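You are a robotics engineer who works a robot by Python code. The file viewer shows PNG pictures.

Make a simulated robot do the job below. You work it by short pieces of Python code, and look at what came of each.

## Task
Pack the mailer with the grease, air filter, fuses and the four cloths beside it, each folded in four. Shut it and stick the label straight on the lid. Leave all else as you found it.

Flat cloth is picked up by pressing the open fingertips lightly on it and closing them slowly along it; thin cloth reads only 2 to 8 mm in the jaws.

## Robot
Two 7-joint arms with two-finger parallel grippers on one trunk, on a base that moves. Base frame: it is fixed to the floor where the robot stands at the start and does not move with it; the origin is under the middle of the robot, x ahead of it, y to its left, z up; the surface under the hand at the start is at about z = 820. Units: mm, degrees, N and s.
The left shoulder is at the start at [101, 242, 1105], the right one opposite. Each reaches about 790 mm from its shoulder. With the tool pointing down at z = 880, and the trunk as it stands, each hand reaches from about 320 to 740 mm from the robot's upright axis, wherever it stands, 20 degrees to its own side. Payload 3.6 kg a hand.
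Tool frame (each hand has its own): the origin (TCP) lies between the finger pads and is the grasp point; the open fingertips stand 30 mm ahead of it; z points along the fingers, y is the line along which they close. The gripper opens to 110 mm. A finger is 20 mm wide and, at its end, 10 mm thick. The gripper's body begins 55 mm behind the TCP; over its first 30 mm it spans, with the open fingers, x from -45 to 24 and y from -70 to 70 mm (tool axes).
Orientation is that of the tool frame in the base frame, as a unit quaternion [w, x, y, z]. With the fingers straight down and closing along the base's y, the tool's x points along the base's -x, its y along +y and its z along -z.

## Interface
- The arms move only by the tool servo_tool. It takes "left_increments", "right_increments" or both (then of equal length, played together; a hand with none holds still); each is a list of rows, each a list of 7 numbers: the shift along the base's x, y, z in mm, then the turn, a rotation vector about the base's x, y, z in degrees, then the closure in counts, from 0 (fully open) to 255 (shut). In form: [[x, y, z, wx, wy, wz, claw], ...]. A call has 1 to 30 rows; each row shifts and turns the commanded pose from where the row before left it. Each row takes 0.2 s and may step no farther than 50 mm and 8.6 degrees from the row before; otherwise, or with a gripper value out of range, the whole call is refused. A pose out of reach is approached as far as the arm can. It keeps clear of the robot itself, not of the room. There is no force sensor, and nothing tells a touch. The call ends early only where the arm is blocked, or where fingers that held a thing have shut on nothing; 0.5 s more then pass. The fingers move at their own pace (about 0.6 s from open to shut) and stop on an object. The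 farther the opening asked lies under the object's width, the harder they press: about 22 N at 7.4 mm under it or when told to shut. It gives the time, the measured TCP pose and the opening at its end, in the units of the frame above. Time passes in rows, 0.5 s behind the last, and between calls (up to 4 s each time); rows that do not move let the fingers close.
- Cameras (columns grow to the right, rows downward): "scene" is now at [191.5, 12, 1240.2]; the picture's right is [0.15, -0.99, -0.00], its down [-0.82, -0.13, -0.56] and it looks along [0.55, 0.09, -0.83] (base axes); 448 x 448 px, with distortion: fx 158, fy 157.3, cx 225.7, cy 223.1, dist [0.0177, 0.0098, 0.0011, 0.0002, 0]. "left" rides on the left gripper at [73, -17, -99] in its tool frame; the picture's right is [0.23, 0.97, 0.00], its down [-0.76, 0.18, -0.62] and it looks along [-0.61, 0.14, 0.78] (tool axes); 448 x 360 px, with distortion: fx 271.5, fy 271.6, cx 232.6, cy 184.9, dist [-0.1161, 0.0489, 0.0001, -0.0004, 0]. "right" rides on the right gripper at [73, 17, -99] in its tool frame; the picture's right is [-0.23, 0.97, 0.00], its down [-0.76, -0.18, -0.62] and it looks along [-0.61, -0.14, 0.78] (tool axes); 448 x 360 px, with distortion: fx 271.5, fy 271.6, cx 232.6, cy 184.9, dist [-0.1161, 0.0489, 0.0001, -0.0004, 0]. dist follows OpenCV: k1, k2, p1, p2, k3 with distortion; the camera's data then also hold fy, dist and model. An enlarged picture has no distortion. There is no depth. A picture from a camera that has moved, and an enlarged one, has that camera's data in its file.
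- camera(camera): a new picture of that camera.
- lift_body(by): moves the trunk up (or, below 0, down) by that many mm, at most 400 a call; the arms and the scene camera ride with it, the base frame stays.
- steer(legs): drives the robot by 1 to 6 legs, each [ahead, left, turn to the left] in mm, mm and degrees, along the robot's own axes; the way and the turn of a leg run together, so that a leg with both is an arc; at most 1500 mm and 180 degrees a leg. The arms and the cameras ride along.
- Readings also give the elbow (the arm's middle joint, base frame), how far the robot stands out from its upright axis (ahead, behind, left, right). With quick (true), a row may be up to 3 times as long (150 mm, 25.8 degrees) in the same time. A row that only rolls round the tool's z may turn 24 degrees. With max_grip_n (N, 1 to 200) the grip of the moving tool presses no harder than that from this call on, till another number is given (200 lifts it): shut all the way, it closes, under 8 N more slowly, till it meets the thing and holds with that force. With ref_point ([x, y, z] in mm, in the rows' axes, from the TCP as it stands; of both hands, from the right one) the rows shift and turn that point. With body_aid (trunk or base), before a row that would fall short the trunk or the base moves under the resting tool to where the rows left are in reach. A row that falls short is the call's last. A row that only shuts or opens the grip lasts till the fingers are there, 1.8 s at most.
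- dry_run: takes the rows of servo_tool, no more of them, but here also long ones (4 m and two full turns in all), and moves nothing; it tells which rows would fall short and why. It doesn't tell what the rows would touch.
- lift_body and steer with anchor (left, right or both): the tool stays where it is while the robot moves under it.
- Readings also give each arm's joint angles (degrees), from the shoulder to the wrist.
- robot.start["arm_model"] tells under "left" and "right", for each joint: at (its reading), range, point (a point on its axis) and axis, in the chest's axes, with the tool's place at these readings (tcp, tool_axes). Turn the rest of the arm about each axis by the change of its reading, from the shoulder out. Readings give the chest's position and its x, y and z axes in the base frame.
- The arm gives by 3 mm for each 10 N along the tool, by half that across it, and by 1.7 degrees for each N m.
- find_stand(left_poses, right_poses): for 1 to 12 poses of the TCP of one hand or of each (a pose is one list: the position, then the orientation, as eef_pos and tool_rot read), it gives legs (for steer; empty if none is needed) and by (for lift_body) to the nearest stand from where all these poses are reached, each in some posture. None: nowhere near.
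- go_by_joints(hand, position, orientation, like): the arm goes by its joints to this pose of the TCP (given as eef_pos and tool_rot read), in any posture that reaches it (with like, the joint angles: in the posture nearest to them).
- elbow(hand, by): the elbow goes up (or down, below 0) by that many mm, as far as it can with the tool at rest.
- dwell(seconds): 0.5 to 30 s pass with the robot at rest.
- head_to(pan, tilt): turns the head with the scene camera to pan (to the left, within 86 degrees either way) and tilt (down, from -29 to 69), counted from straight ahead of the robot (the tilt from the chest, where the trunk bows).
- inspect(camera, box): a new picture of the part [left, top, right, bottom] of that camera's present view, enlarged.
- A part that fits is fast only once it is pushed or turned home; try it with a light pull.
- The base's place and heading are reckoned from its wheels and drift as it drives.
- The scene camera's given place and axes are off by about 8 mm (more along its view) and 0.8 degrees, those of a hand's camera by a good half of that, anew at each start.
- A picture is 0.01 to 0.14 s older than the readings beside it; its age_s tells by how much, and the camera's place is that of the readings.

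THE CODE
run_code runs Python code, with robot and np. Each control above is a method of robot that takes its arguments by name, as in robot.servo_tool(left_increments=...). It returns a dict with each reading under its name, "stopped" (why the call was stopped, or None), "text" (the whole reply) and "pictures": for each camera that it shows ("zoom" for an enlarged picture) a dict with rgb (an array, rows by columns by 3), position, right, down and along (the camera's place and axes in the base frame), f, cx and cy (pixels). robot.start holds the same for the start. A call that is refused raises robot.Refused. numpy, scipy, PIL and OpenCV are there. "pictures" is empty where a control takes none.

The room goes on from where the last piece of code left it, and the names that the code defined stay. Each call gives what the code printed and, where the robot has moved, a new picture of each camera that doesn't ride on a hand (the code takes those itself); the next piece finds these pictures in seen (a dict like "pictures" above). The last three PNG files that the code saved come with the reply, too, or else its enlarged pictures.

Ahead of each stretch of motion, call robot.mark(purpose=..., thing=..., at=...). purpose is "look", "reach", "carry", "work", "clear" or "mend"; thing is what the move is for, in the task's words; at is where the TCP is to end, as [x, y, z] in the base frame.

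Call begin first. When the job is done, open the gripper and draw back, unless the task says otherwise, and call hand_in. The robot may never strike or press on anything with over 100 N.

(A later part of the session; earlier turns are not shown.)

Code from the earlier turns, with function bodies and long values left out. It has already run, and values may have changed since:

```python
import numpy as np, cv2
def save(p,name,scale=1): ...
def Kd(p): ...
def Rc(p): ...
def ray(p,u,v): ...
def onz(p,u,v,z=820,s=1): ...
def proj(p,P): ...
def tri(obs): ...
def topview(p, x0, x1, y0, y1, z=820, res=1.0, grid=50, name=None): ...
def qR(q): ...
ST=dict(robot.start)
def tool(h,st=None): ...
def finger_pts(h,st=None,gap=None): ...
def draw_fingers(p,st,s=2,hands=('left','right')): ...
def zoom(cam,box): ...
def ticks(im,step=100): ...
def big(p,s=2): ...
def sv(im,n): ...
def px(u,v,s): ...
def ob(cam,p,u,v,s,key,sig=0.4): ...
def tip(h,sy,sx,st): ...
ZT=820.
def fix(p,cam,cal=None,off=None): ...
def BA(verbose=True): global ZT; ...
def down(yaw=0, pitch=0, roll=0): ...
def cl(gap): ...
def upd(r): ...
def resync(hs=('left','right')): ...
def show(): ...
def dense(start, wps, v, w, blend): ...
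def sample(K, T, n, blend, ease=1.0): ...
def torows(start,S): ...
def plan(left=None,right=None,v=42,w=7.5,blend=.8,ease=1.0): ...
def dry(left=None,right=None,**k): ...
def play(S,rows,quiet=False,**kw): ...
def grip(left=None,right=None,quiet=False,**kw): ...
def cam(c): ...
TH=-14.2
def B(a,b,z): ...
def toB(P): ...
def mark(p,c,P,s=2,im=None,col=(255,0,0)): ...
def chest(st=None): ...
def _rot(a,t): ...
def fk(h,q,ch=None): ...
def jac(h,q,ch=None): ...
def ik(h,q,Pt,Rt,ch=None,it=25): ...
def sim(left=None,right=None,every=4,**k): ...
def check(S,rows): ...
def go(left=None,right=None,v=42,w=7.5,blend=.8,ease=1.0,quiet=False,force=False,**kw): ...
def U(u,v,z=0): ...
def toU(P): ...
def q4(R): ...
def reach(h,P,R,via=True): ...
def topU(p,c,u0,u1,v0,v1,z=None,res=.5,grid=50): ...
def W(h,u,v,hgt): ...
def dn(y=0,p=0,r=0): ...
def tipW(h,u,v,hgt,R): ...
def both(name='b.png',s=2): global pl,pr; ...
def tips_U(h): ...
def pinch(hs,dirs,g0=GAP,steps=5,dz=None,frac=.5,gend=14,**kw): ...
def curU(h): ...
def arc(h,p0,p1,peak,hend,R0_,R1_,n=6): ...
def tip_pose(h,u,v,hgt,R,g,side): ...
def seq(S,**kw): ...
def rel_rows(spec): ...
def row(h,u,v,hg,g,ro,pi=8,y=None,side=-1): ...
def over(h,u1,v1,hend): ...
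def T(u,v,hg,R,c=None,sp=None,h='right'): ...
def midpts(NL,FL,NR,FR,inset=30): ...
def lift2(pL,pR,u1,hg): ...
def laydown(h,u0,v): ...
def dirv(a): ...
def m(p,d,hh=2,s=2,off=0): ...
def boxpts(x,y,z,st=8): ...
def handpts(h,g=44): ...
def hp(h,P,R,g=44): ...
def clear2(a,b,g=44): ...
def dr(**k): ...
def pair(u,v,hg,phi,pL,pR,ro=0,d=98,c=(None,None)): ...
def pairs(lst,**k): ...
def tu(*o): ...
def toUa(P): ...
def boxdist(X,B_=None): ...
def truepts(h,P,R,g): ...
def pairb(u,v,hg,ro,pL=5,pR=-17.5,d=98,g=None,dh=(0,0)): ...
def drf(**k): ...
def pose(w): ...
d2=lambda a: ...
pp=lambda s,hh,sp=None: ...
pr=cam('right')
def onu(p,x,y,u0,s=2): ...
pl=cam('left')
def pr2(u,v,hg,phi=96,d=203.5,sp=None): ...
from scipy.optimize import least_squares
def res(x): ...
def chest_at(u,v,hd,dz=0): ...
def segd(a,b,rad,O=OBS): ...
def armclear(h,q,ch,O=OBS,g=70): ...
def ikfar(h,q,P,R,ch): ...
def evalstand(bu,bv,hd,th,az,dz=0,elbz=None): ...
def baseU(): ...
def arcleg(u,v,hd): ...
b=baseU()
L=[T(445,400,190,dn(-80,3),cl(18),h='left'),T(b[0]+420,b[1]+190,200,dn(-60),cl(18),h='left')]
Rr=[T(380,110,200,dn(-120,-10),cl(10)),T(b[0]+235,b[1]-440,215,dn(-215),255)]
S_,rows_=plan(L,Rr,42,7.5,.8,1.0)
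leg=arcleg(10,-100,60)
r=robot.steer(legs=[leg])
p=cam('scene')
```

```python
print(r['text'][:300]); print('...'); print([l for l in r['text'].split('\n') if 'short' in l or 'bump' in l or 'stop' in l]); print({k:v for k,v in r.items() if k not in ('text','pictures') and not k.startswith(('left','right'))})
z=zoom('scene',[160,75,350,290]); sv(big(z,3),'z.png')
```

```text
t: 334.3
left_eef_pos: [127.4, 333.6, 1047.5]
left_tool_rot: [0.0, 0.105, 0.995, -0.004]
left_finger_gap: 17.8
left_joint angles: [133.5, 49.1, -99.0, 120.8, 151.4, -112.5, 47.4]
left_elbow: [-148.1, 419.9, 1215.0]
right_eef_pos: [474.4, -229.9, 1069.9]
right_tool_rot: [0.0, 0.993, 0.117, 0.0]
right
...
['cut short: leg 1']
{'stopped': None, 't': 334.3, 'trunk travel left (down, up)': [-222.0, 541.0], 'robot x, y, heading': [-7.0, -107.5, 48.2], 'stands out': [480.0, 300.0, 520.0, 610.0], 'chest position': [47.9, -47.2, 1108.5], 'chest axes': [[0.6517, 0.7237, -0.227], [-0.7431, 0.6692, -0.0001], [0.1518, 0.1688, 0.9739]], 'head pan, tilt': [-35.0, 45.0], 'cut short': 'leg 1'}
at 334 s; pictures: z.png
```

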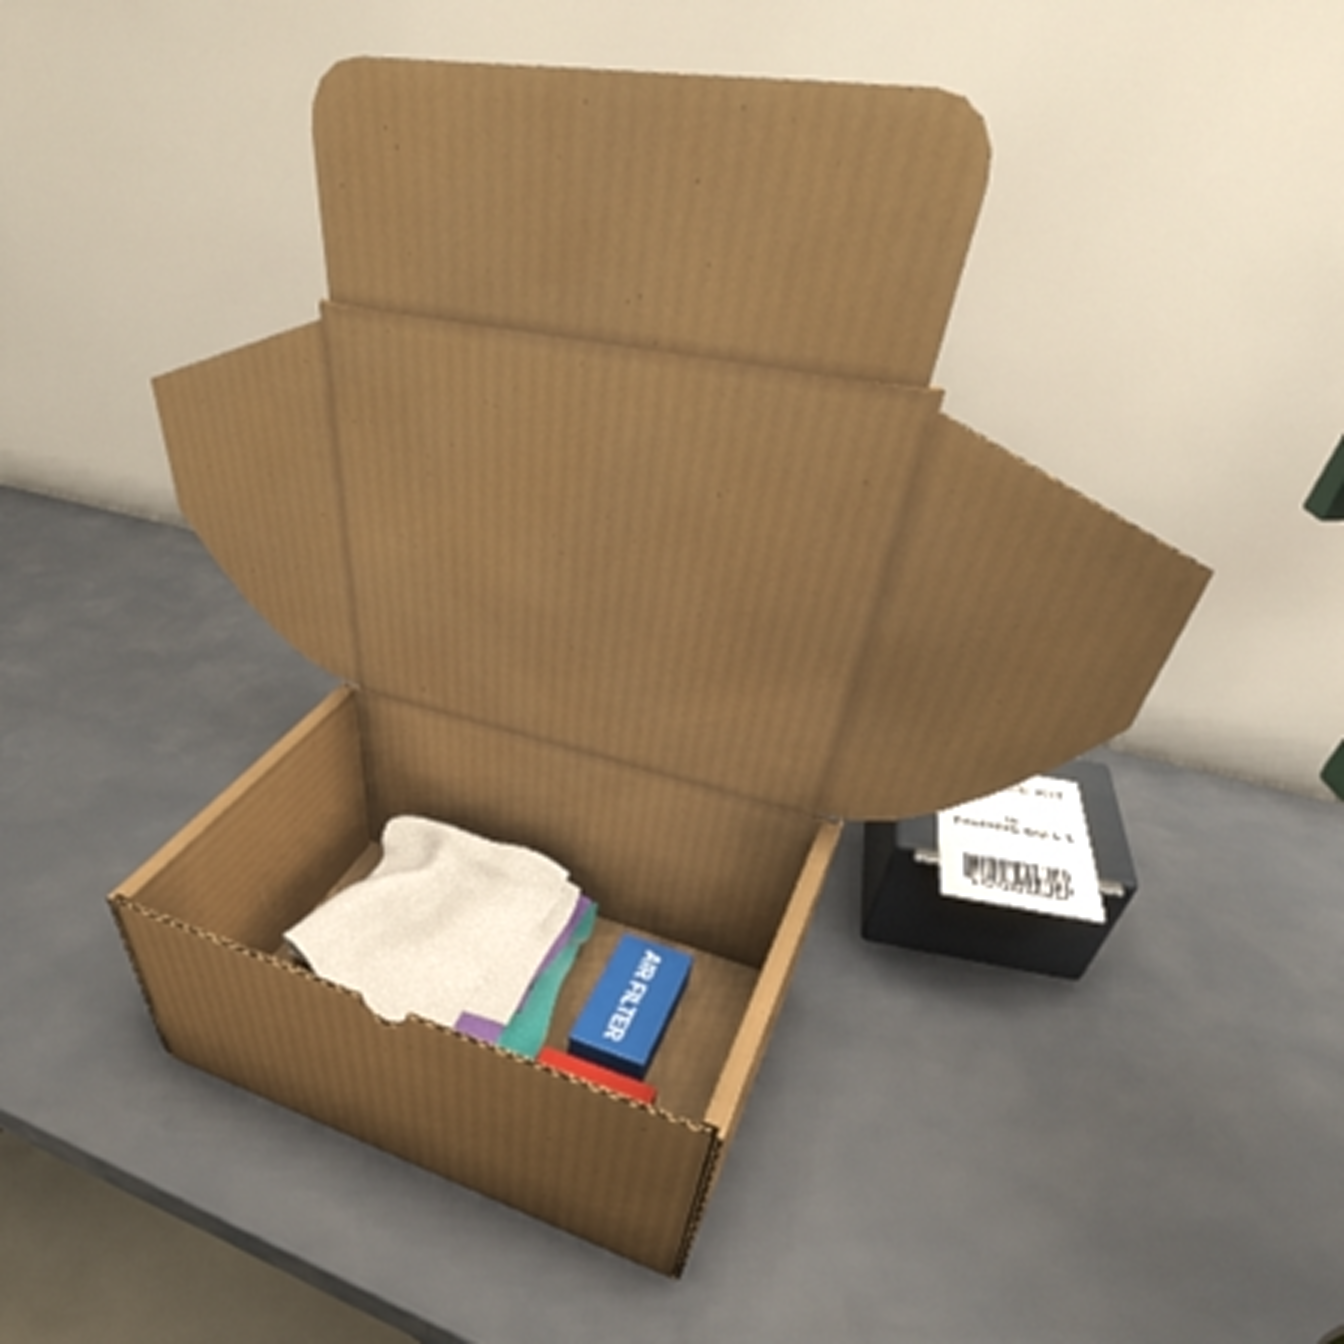

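```python
zf=fix(z,'scene'); pf=fix(p,'scene')
def mm(p,d,s=3):
    o={}
    for nm,(x,y,hh) in d.items(): o[nm]=toU(onz(p,x,y,ZT+hh,s))[:2]; print(nm,o[nm].round(0),end='; ')
    print(); return o
o=mm(zf,dict(FLb=(170,1050,0),FRb=(680,1278,0),FLt=(108,897,112),FRt=(722,1130,112),BLt=(345,686,112),BRt=(843,822,112),dispL=(863,938,0),dispR=(1078,978,0),labL=(942,893,78),labR=(1106,921,78)))
mm(pf,dict(tabNL=(62,395,0),tabFL=(277,304,0),tabFR=(780,421,0),e1=(580,648,0),e2=(300,508,0)),s=2)
prf=fix(pr,'right'); mm(prf,dict(FRb=(1097-896,270,0),FRt=(1022-896,365,112),tabNR=(1564-896,418,0),e=(1065-896,326,0)),s=2)
plf=fix(pl,'left'); mm(plf,dict(footR=(122,95,-819),footL=(714,232,-819),wheel=(205,105,-790)),s=2)
u0=(o['BLt'][0]+o['BRt'][0])/2
for nm,(x,y) in dict(flapTL=(365,57),flapTR=(935,88),flapR=(990,150),lidTL=(322,302),lidTR=(944,391),wRtop=(940,412),wRtip=(1213,572),wR2=(1131,727),wR3=(1000,790),wR4=(900,820),hingeR=(822,812),wLtip=(153,380),wL2=(185,520),hingeL=(358,688),wLtop=(322,318)).items(): print(nm,onu(zf,x,y,u0,3),end='; ')
```

```text
FLb [364. 328.]; FRb [371.  47.]; FLt [363. 330.]; FRt [374.  49.]; BLt [556. 332.]; BRt [568.  52.]; dispL [616.  24.]; dispR [641. -90.]; labL [581.  -2.]; labR [597. -76.]; 
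tabNL [ 281. 1024.]; tabFL [ 848. 1044.]; tabFR [ 894. -321.]; e1 [308. -57.]; e2 [297. 369.]; 
FRb [358.  51.]; FRt [360.  49.]; tabNR [ 317. -338.]; e [301.  78.]; 
footR [ 352. -297.]; footL [ 310. 1009.]; wheel [ 323. -116.]; 
flapTL [562. 294. 384.]; flapTR [562.  92. 384.]; flapR [562.  72. 371.]; lidTL [562. 325. 302.]; lidTR [562.  65. 305.]; wRtop [562.  64. 298.]; wRtip [562. -38. 262.]; wR2 [562. -39. 199.]; wR3 [562.  -5. 156.]; wR4 [562.  28. 127.]; hingeR [562.  63. 118.]; wLtip [562. 433. 255.]; wL2 [562. 432. 185.]; hingeL [562. 328. 109.]; wLtop [562. 325. 296.];
at 334 s; pictures: none, as the robot has not moved
```

```python
HR=np.array([561.,62.])
def arcp(a,hh=205,rad=92,y=-195,sp=None): return T(*(HR+rad*d2(a)),hh,dn(y),255,sp)
Rr=[T(560,-98,210,dn(-172),255),T(596,-68,205,dn(-190),255),arcp(-72,sp=22),arcp(-90,sp=16),arcp(-110,sp=16),arcp(-130,sp=16)]
sim(right=Rr)
robot.mark(purpose='work',thing='mailer',at=[float(x) for x in arcp(-176)[0]])
r=go(right=Rr,v=30,blend=.6)
z=zoom('scene',[160,60,380,290]); sv(big(z,2),'z.png'); pr=cam('right'); sv(big(pr,2),'r.png')
```

```text
r 3 [ 530. -228. 1062.] q [ 102.  109.  -57.  126. -135.  153.   16.] elb [ 411. -457. 1122.] err 0.0
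r 7 [ 555. -172. 1059.] q [ 104.   97.  -61.  121. -140.  155.   39.] elb [ 465. -413. 1118.] err 0.0
r 11 [ 498. -148. 1059.] q [ 110.   94.  -64.  132. -131.  153.   55.] elb [ 473. -404. 1117.] err 0.0
r 13 [ 482. -133. 1059.] q [ 112.   91.  -64.  134. -128.  152.   62.] elb [ 483. -392. 1120.] err 0.1
t=337.7 stopped=None
 left: [ 127.5  333.5 1047.7] err [ 0.1 -0.1  0.2] rot err [-0.  -0.  -0.1] gap 17.8 elbow [-148.1, 419.9, 1215.0] q [133.4, 49.0, -99.0, 120.8, 151.3, -112.5, 47.4]
 right: [ 482.5 -133.1 1059.5] err [ 0.2 -0.1  0.5] rot err [ 0.1 -0.   0. ] gap 0.0 elbow [481.2, -394.0, 1124.1] q [90.6, 92.0, -43.3, 134.1, -126.1, 149.7, 63.3]
 base [-7.1, -107.3, 48.2] chest [47.7, -47.4, 1108.9] out [480.0, 300.0, 520.0, 620.0]
at 338 s; pictures: scene, z.png, r.png
```

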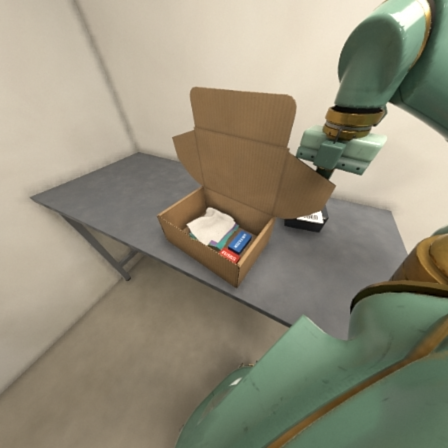

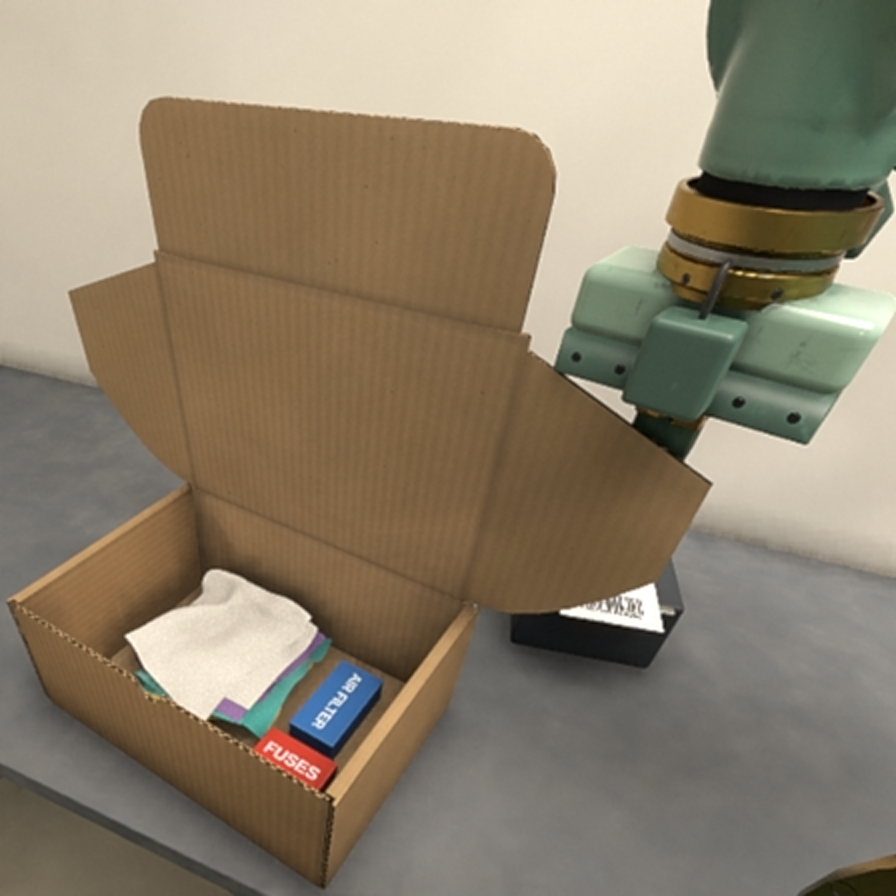

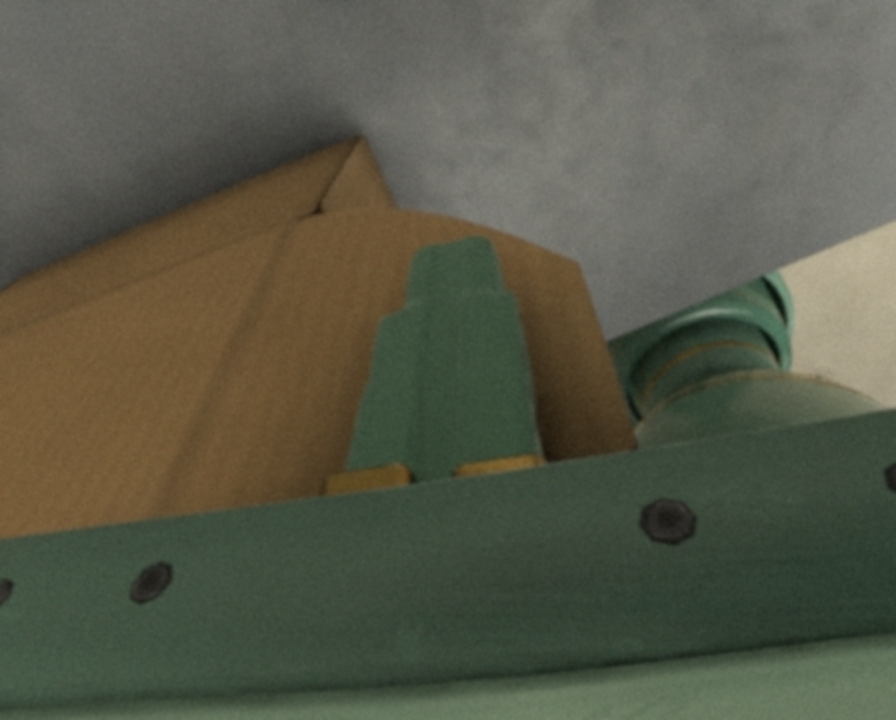

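```python
zf=fix(z,'scene')
o=mm(zf,dict(FLb=(47,697,0),FRb=(324,887,0),FLt=(8,601,112),FRt=(334,801,112),BLt=(186,485,112),BRt=(478,605,112),dispL=(511,641,0),dispR=(649,667,0)),s=2)
for a,b_ in [('FRt','FLt'),('BRt','BLt'),('FRt','BRt'),('FLt','BLt')]:
    d=o[b_]-o[a]; print(a,b_,np.linalg.norm(d).round(0),np.degrees(np.arctan2(d[1],d[0])).round(1))
prf=fix(pr,'right'); mm(prf,dict(BRb=(362,136,0),BRt=(319,211,112),wtip2=(581,263,197)),s=2)
mm(zf,dict(wtip=(713,484,262),wtip2=(660,578,199),lidTR=(530,336,303),lidTL=(154,250,303),wL=(69,292,259)),s=2); print(tips_U('right'))
```

```text
FLb [365. 362.]; FRb [326.  83.]; FLt [365. 361.]; FRt [327.  84.]; BLt [555. 332.]; BRt [520.  56.]; dispL [616.  25.]; dispR [642. -92.]; 
FRt FLt 280.0 82.3
BRt BLt 278.0 82.9
FRt BRt 195.0 -8.3
FLt BLt 192.0 -8.7
BRb [512.  58.]; BRt [511.  57.]; wtip2 [486. -35.]; 
wtip [479. -32.]; wtip2 [486. -34.]; lidTR [505.  69.]; lidTL [541. 324.]; wL [555. 424.]; 
[[ 502.1   -8.5 1026.5]
 [ 502.1   -8.5 1026.5]]
at 338 s; pictures: none, as the robot has not moved
```

```python
BX=dict(o=np.array([324.,84.]),a=-8.4)
def tobox(X):
    X=np.atleast_2d(X).astype(float); d=X[:,:2]-BX['o']; return np.c_[d@d2(BX['a']),d@d2(BX['a']+90),X[:,2]]
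OB_B=[((0,194),(0,280),(0,112)),((172,197),(10,270),(112,303)),((165,190),(14,266),(303,388)),((165,197),(-92,10),(130,298)),((180,197),(270,372),(130,298))]
OB_T=[((575,760),(-100,60),(0,82)),((880,900),(-1000,1000),(0,900))]
def clr(X): return min(boxdist(tobox(X),OB_B)[0],boxdist(X,OB_T)[0])
def armsim(h,ws,g=85,**k):
    S,rows=plan(**{h:ws},**k); q=np.array(ST[h+'_joint angles']); out=[]
    for s in S[h]:
        q,e,pts=ik(h,q,s[0],s[1])
        out.append((round(e),int(clr(truepts(h,s[0],s[1],g))),int(clr(toUa(np.linspace(pts[3],pts[5],14)))-50),int(clr(toUa(np.linspace(pts[1],pts[3],14)))-62)))
    print(out); print(q.round(0),toUa(pts[3]).round(0))
Rr=[T(545,-25,205,dn(-195),255),T(650,50,175,dn(-190),cl(85)),T(689,149,95,dn(-185),cl(85))]
armsim('right',Rr+[T(689,149,5,dn(-185),cl(85))]); print(drf(right=Rr+[T(689,149,5,dn(-185),cl(85))]))
```

```text
[(0, 0, 45, 114), (0, 0, 51, 118), (0, 25, 52, 110), (0, 51, 63, 96), (0, 71, 74, 82), (0, 67, 70, 67), (0, 42, 66, 47), (0, 29, 60, 29), (0, 31, 55, 23), (0, 25, 52, 25), (0, 25, 51, 25)]
[  65.   60.  -44.   81. -152.  122.   37.] [[ 581. -120.  197.]]
every row is in reach
at 338 s; pictures: scene
```

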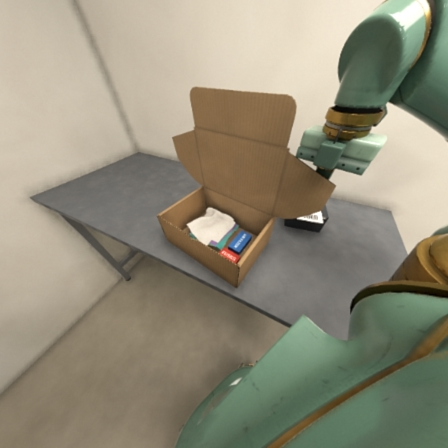

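```python
robot.mark(purpose='reach',thing='grease',at=[float(x) for x in W('right',689,149,5)])
r=go(right=Rr,v=32)
z=zoom('scene',[160,60,420,320]); sv(big(z,2),'z.png'); pr=cam('right'); sv(big(pr,3),'r.png'); print(toU(np.array(ST['right_elbow']))-[0,0,ZT])
```

```text
t=341.0 stopped=None
 left: [ 127.6  333.6 1047.7] err [0.2 0.  0.2] rot err [-0.  -0.  -0.1] gap 17.8 elbow [-148.1, 421.1, 1215.1] q [133.8, 49.1, -99.0, 120.8, 151.6, -112.6, 47.5]
 right: [702.4 -26.9 949.8] err [ 0.  -0.7  0.8] rot err [-0.1 -0.1 -0.3] gap 84.9 elbow [545.1, -261.9, 1078.0] q [88.7, 64.9, -62.3, 81.6, -145.5, 130.1, 34.6]
 base [-7.1, -107.3, 48.2] chest [48.3, -46.9, 1107.7] out [600.0, 300.0, 520.0, 580.0]
[ 592.7 -120.2  259.1]
at 341 s; pictures: scene, z.png, r.png
```

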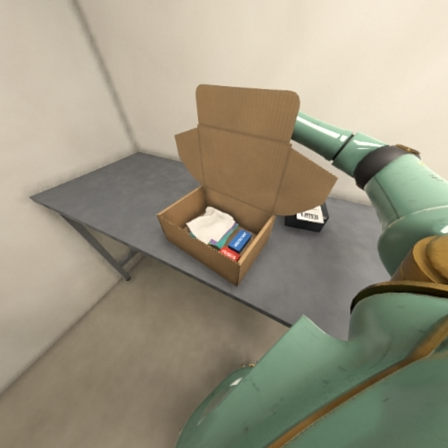

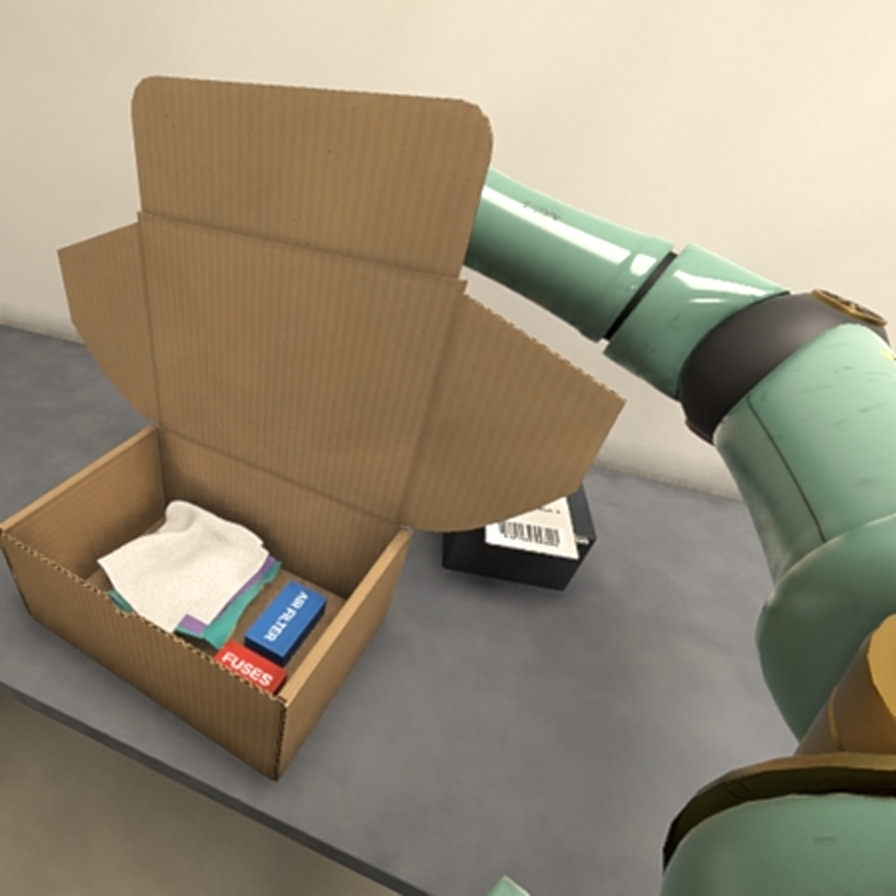

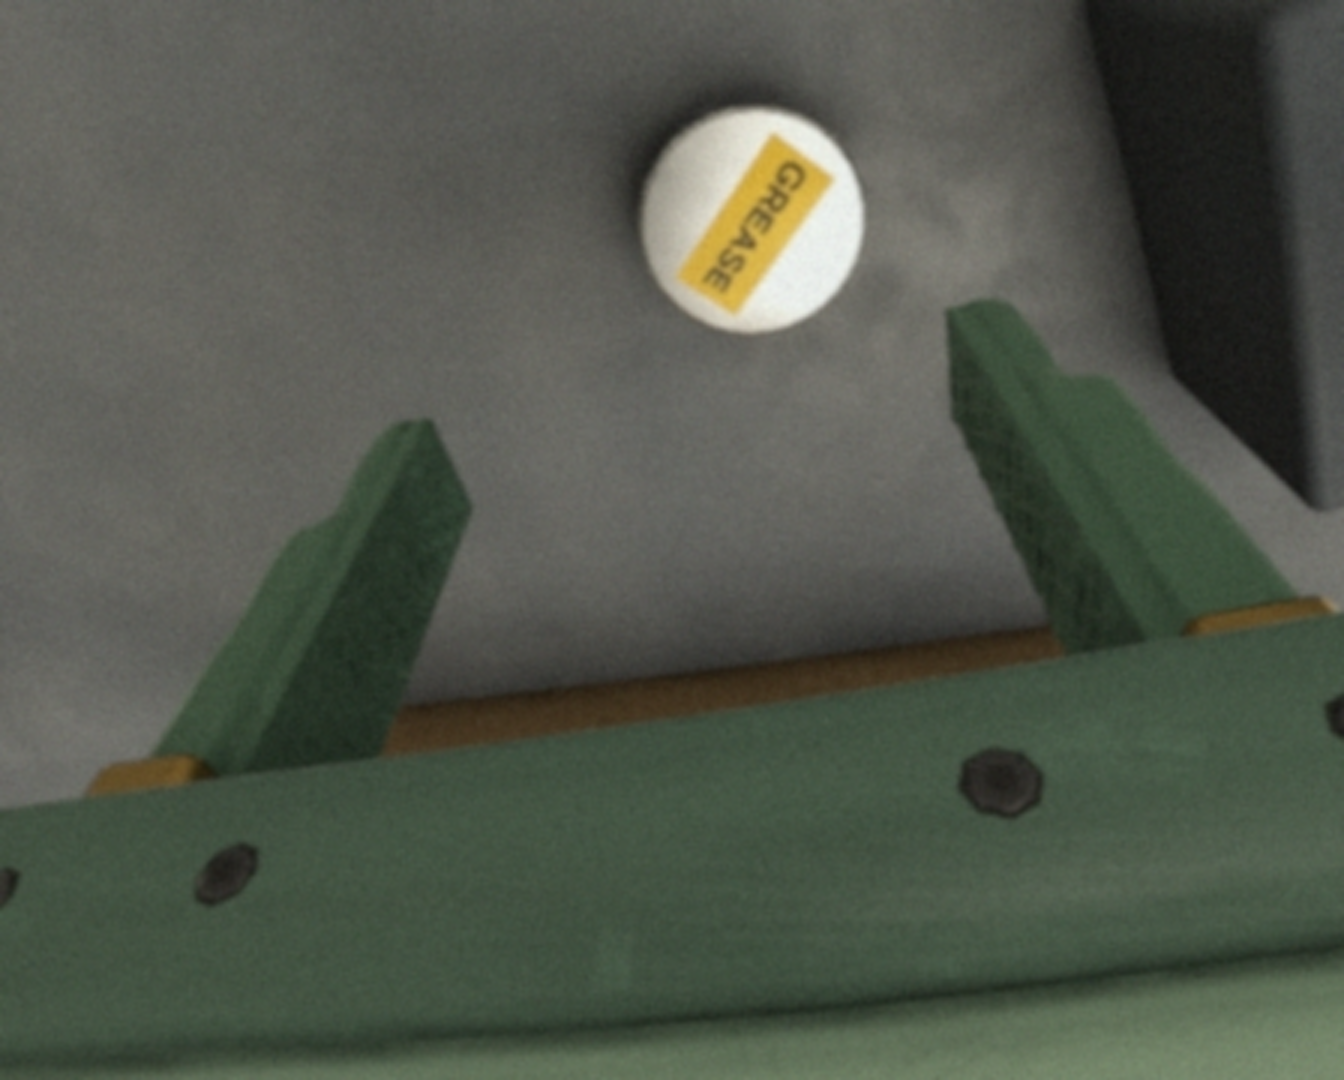

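```python
prf=fix(pr,'right'); zf=fix(z,'scene')
rim=[(641,220),(668,146),(752,106),(832,140),(864,215),(835,295),(755,333),(675,300)]
for H in (20,22):
    X=np.array([toU(onz(prf,*q_,ZT+H,3))[:2] for q_ in rim]); s=least_squares(lambda x: np.linalg.norm(X-x[:2],axis=1)-x[2],[700,130,26]); print(H,s.x.round(1))
    X=np.array([toU(onz(pr,*q_,ZT+H,3))[:2] for q_ in rim]); s2=least_squares(lambda x: np.linalg.norm(X-x[:2],axis=1)-x[2],[700,130,26]); print(' raw',s2.x.round(1))
mm(prf,dict(dispFL=(1087,2,0),dispNL=(1175,378,0),boxback=(410,706,0),boxback2=(1050,627,0)))
mm(zf,dict(wtip=(626,402,262),wtip2=(583,483,199),lidTR=(467,281,303),lidTL=(138,212,303),wL=(58,250,259)),s=2); print(tips_U('right'))
```

```text
20 [692.7 134.2  26.6]
 raw [696.7 129.2  28.4]
22 [693.3 134.1  26.3]
 raw [697.3 129.1  28.1]
dispFL [715.  47.]; dispNL [609.  25.]; boxback [547. 319.]; boxback2 [515.  67.]; 
wtip [507. -33.]; wtip2 [518. -36.]; lidTR [528.  70.]; lidTL [559. 326.]; wL [572. 428.]; 
[[693.2 190.6 916.7]
 [685.4 106.  916.9]]
at 341 s; pictures: none, as the robot has not moved
```

```python
RT=dn(-185)
robot.mark(purpose='reach',thing='grease',at=[float(x) for x in W('right',694,133,5)])
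r=go(right=[T(694,133,45,RT,cl(78)),T(694,133,5,RT,cl(78),14)],v=24)
pr=cam('right'); sv(big(pr,2),'r.png'); print(toU(np.array(ST['right_elbow']))-[0,0,ZT])
```

```text
t=342.8 stopped=None
 left: [ 127.6  333.6 1047.6] err [0.2 0.  0.1] rot err [-0.  -0.  -0.1] gap 17.8 elbow [-148.1, 421.1, 1215.1] q [133.8, 49.1, -99.0, 120.8, 151.6, -112.6, 47.5]
 right: [704. -43. 859.] err [ 0.7 -0.1  0. ] rot err [-0.1  0.  -0.1] gap 77.8 elbow [535.9, -279.0, 1043.1] q [72.9, 66.5, -57.6, 82.4, -139.3, 113.3, 42.3]
 base [-7.1, -107.3, 48.2] chest [48.3, -46.9, 1107.6] out [590.0, 300.0, 520.0, 580.0]
[ 588.  -139.   224.2]
at 343 s; pictures: scene, r.png
```

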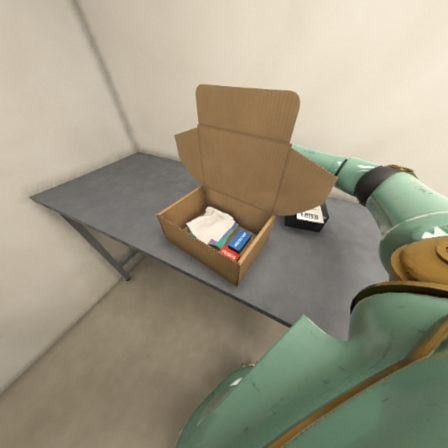

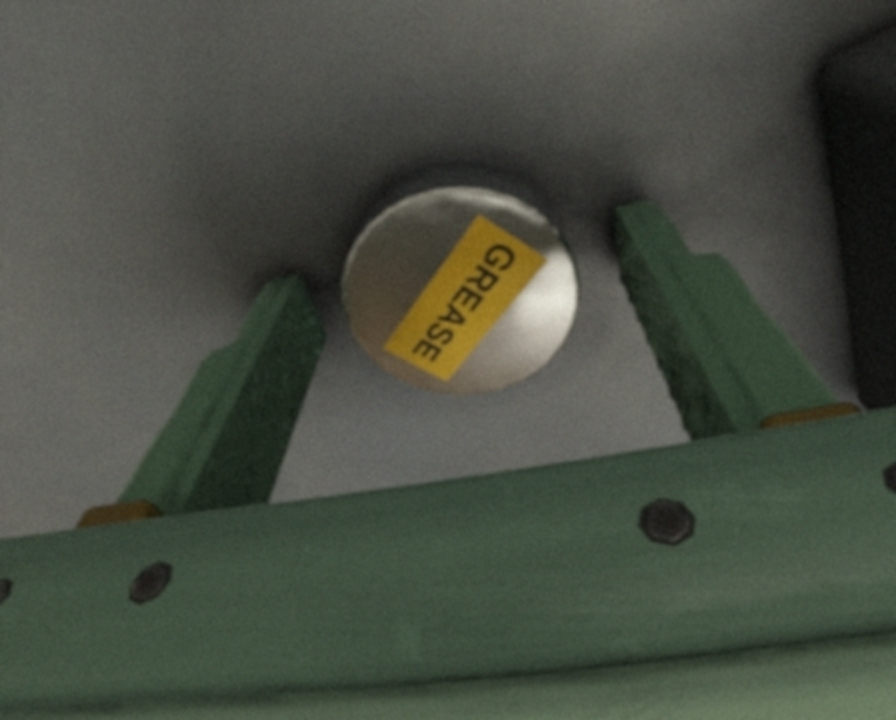

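```python
prf=fix(pr,'right'); print(toU(onz(prf,461,289,ZT+21,2)).round(1),toU(onz(pr,461,289,ZT+21+3,2)).round(1),tips_U('right').mean(0).round(1))
r=grip(right=255)
robot.mark(purpose='carry',thing='grease',at=[float(x) for x in W('right',455,135,35)])
Rr=[T(690,120,90,RT),T(655,10,160,dn(-172)),T(585,-115,175,dn(-150))]
armsim('right',Rr,g=52)
r=go(right=Rr,v=34)
pr=cam('right'); sv(big(pr,2),'r.png')
```

```text
[698.  132.1 839.9] [700.7 129.7 842.9] [694.7 133.1 826. ]
t=343.8 stopped=None
 left: [ 127.7  333.6 1047.6] err [0.3 0.  0.1] rot err [-0.  -0.  -0.1] gap 17.8 elbow [-148.1, 421.1, 1215.1] q [133.8, 49.0, -99.0, 120.8, 151.6, -112.6, 47.5]
 right: [703.3 -43.2 859.5] err [ 0.  -0.3  0.5] rot err [-0.1  0.  -0.1] gap 52.0 elbow [536.1, -280.1, 1043.0] q [73.0, 66.5, -57.6, 82.5, -139.3, 113.5, 42.3]
 base [-7.1, -107.3, 48.2] chest [48.4, -46.9, 1107.6] out [580.0, 300.0, 520.0, 580.0]
[(0, 24, 65, 40), (0, 25, 69, 44), (0, 16, 73, 55), (0, 36, 77, 73), (0, 58, 81, 91), (0, 75, 87, 107), (0, 72, 90, 124), (0, 59, 93, 138), (0, 47, 98, 148), (0, 51, 102, 150)]
[  93.  119.  -60.  126. -121.  131.   -5.] [[ 474. -374.  322.]]
t=346.6 stopped=None
 left: [ 127.6  333.6 1047.5] err [0.2 0.  0. ] rot err [-0.  -0.  -0.1] gap 17.8 elbow [-148.1, 421.1, 1215.1] q [133.4, 49.1, -99.0, 120.8, 151.3, -112.5, 47.4]
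 right: [ 537.4 -257.4 1029.5] err [ 0.6 -0.8  0.5] rot err [ 0.   0.  -0.1] gap 52.0 elbow [366.0, -478.9, 1143.9] q [92.4, 119.4, -59.5, 126.1, -120.2, 130.5, -4.9]
 base [-7.1, -107.3, 48.2] chest [47.7, -47.3, 1108.8] out [480.0, 300.0, 520.0, 590.0]
at 347 s; pictures: scene, r.png
```

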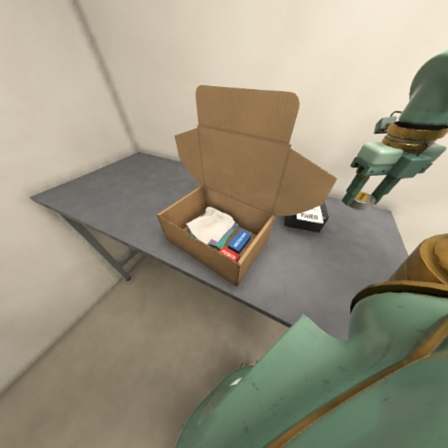

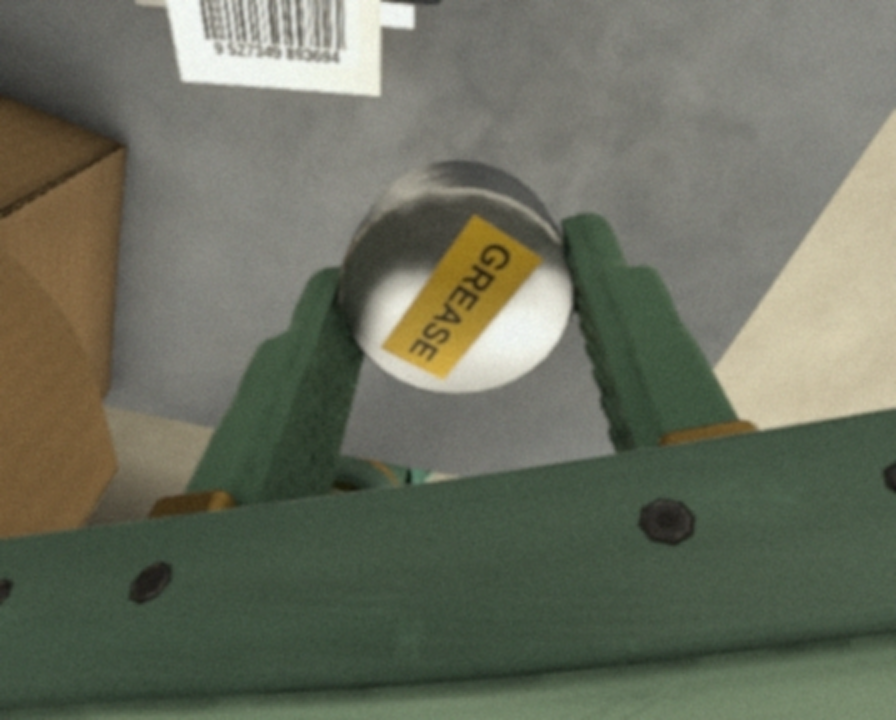

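```python
zl_r=zoom('right',[60,0,230,70]); zl_s=zoom('scene',[275,185,340,240]); sv(big(zl_s,2),'zl.png')
robot.mark(purpose='carry',thing='grease',at=[float(x) for x in W('right',455,135,35)])
leg=arcleg(-65,250,-4); print(leg)
r=robot.steer(legs=[leg]); upd(r); resync(); print(r['stopped'],r.get('cut short'),baseU(),tips_U('right').mean(0),tips_U('left').mean(0))
r=robot.head_to(pan=0,tilt=42); upd(r)
p=cam('scene'); sv(big(p,2),'s.png')
```

```text
[105.7, 372.2, -66.4]
None leg 1 [-61.2 245.9  -4.2] [ 157.5 -271.1  996.6] [ 369.   411.7 1020.8]
at 351 s; pictures: scene, zl.png, s.png
```

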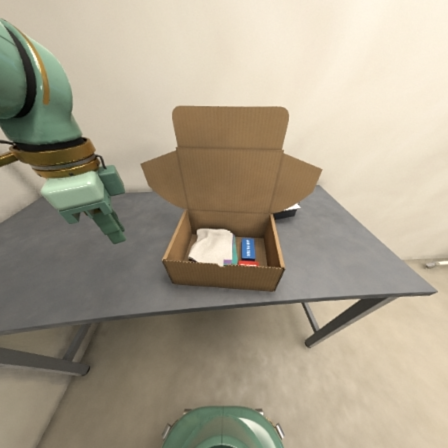

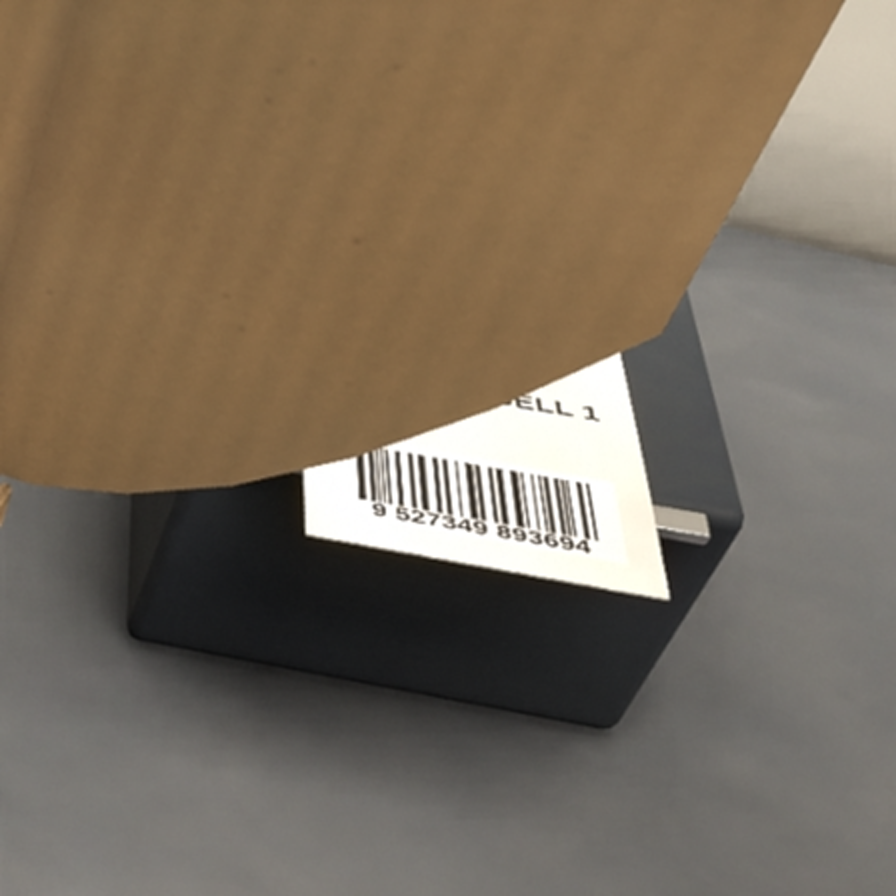

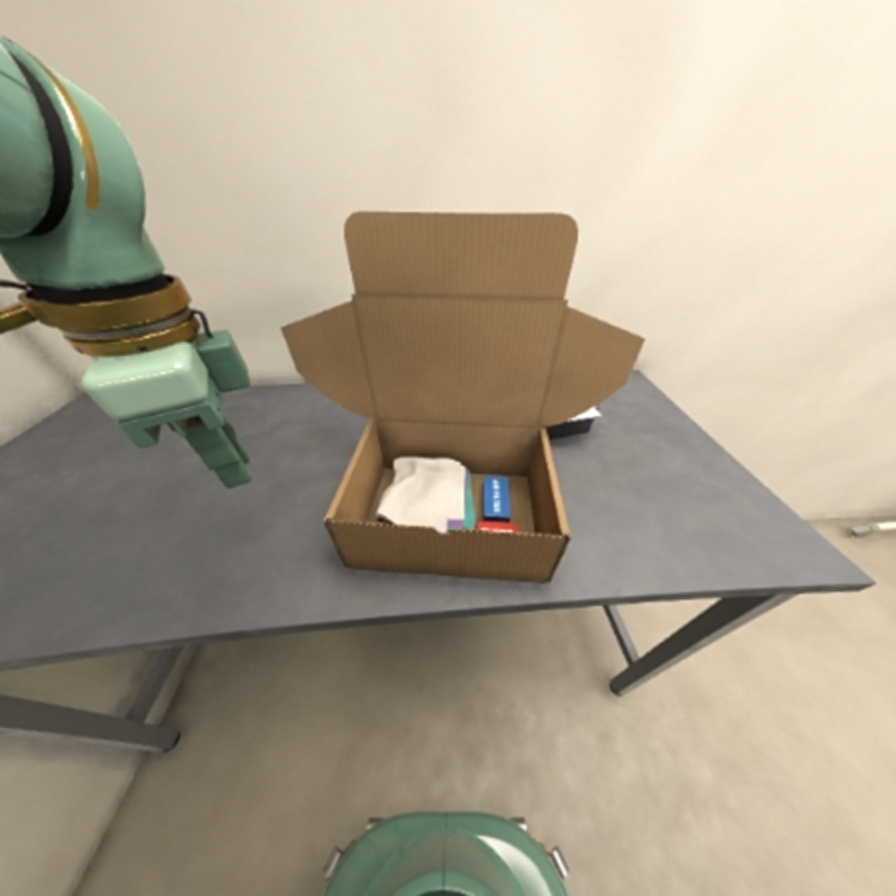

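```python
z=zoom('scene',[130,95,330,295]); sv(big(z,3),'z.png'); pl=cam('left'); sv(big(pl,2),'l.png')
```

```text
at 351 s; pictures: z.png, l.png
```

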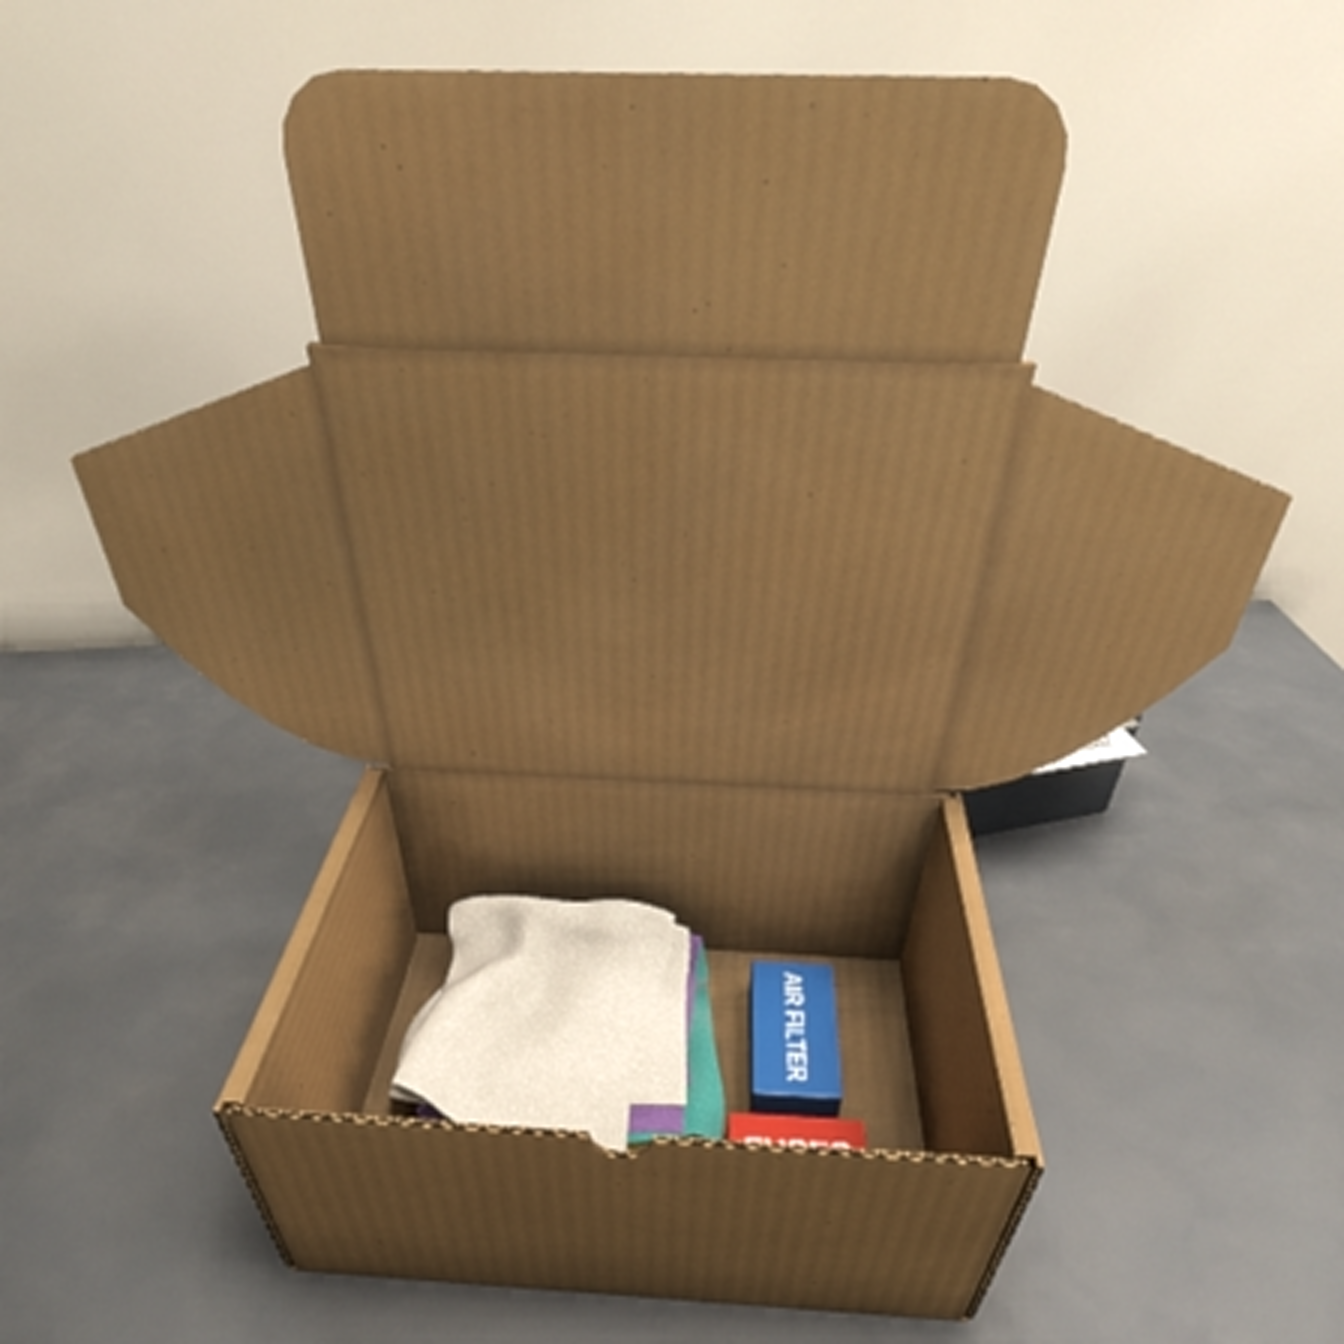

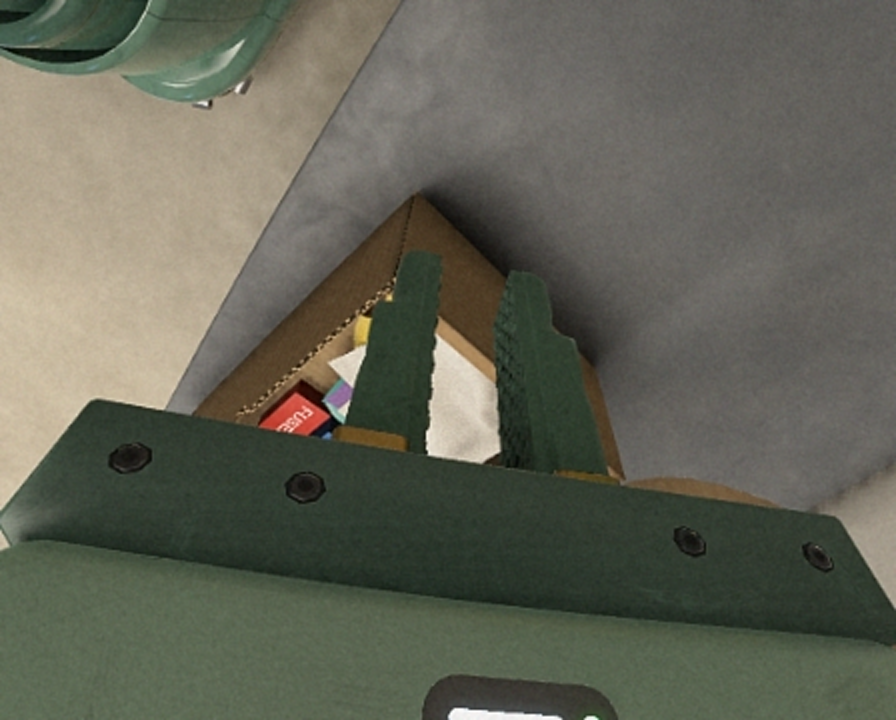

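```python
zf=fix(z,'scene'); plf=fix(pl,'left')
o=mm(zf,dict(FLb=(293,1269,0),FRb=(971,1320,0),FLt=(214,1106,112),FRt=(1045,1163,112),BLt=(367,766,112),BRt=(960,793,112)))
for a,b_ in [('FRt','FLt'),('BRt','BLt'),('FRt','BRt'),('FLt','BLt')]:
    d=o[b_]-o[a]; print(a,b_,np.linalg.norm(d).round(0),np.degrees(np.arctan2(d[1],d[0])).round(1))
mm(plf,dict(FLb=(417,193,0),BLb=(597,368,0),BLt=(626,482,112),edge=(300,170,0)),s=2)
for H in (24,28,32): mm(zf,dict(fBL=(752,961,H),fBR=(833,965,H),fNL=(752,1094,H),fNR=(841,1099,H)))
mm(zf,dict(flBL=(417,933,3),flBR=(901,960,3),fNLb=(752,1112,3)))
BX=dict(o=(o['FRt']+o['FRb'])/2,a=-8.3)
def ona(p,x,y,a0,s=3):
    A=tobox(toUa(onz(p,x,y,ZT,s)))[0]; B_=tobox(toUa(onz(p,x,y,ZT+200,s)))[0]; t=(a0-A[0])/(B_[0]-A[0]); return (A+t*(B_-A)).round(0)
for nm,(x,y) in dict(flapTL=(335,69),flapTR=(1010,77),flapL=(284,128),flapR=(1068,138),flapBR=(1021,362),flapBL=(320,343),lidTL=(308,344),lidTR=(1035,364),wRtop=(1032,385),wRtip=(1292,497),wR2=(1228,650),wR3=(1130,727),wR4=(1030,773),hingeR=(940,790),wLtip=(72,458),wL2=(124,602),hingeL=(390,767),wLtop=(310,365),crR=(1020,400),crL=(322,380)).items(): print(nm,ona(zf,x,y,194),end='; ')
```

```text
FLb [369. 355.]; FRb [329.  79.]; FLt [373. 359.]; FRt [332.  77.]; BLt [565. 330.]; BRt [526.  50.]; 
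FRt FLt 284.0 81.7
BRt BLt 282.0 82.1
FRt BRt 197.0 -8.0
FLt BLt 195.0 -8.6
FLb [370. 356.]; BLb [563. 331.]; BLt [565. 328.]; edge [304. 323.]; 
fBL [506. 145.]; fBR [501. 104.]; fNL [426. 156.]; fNR [421. 117.]; 
fBL [503. 146.]; fBR [497. 106.]; fNL [424. 157.]; fNR [419. 118.]; 
fBL [499. 146.]; fBR [494. 107.]; fNL [421. 158.]; fNR [416. 119.]; 
flBL [557. 321.]; flBR [521.  61.]; fNLb [431. 154.]; 
flapTL [194. 244. 384.]; flapTR [194.  40. 384.]; flapL [194. 264. 369.]; flapR [194.  19. 370.]; flapBR [194.  18. 305.]; flapBL [194. 265. 305.]; lidTL [194. 270. 304.]; lidTR [194.  13. 304.]; wRtop [194.  13. 297.]; wRtip [194. -90. 261.]; wR2 [194. -91. 196.]; wR3 [194. -64. 156.]; wR4 [194. -27. 129.]; hingeR [194.  11. 116.]; wLtip [194. 374. 259.]; wL2 [194. 374. 197.]; hingeL [194. 271. 113.]; wLtop [194. 271. 297.]; crR [194.  16. 292.]; crL [194. 267. 292.];
at 351 s; pictures: none, as the robot has not moved
```

```python
BX=dict(o=np.array([330.,78.]),a=-8.3)
def bx(a,b): return BX['o']+a*d2(BX['a'])+b*d2(BX['a']+90)
def db(y=0,p=0,r=0): return dn(BX['a']+y,p,r)
def TB(a,b,hg,R,c=None,sp=None,h='right'): return T(*bx(a,b),hg,R,c,sp,h=h)
print(tobox([[463,131,0]]))
Rr=[T(290,-110,175,dn(-165)),TB(70,40,160,db(-105)),TB(114,69,95,db(-90))]
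sim(right=Rr); print(dr(right=Rr+[TB(114,69,25,db(-90))]))
robot.mark(purpose='carry',thing='grease',at=[float(x) for x in TB(114,69,27,db(-90))[0]])
r=go(right=Rr,v=40)
pr=cam('right'); sv(big(pr,3),'r.png'); z2=zoom('scene',[215,200,295,280]); sv(big(z2,2),'z.png')
```

```text
[[124.   71.6   0. ]]
r 3 [ 166. -243. 1029.] q [  89.  101.  -52.  132. -121.  134.   -8.] elb [-105. -292. 1131.] err 0.2
r 7 [ 264. -165. 1028.] q [  92.   71.  -53.  129. -136.  149.  -24.] elb [  50. -318. 1098.] err 0.2
r 11 [ 361.  -59. 1019.] q [  99.   43.  -64.  118. -140.  146.  -36.] elb [ 193. -268. 1099.] err 0.0
r 15 [460.  11. 960.] q [  97.   24.  -74.   97. -141.  131.  -59.] elb [ 269. -196. 1083.] err 0.0
r 16 [469.  13. 949.] q [  97.   23.  -75.   95. -141.  129.  -62.] elb [ 273. -191. 1079.] err 0.0
every row is in reach
t=355.1 stopped=None
 left: [ 459.8  309.6 1047.8] err [-0.2  0.5  0.4] rot err [0.  0.  0.1] gap 17.8 elbow [428.1, 597.1, 1215.0] q [133.6, 49.0, -99.0, 120.8, 151.4, -112.6, 47.5]
 right: [468.4  14.2 948.9] err [-0.2  1.1 -0.1] rot err [-0.3 -0.2 -0.2] gap 52.0 elbow [271.8, -193.0, 1092.0] q [99.8, 23.7, -79.2, 95.3, -135.8, 124.0, -57.8]
 base [0.8, 253.2, -18.4] chest [79.2, 229.2, 1108.4] out [580.0, 310.0, 520.0, 400.0]
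at 355 s; pictures: scene, r.png, z.png
```

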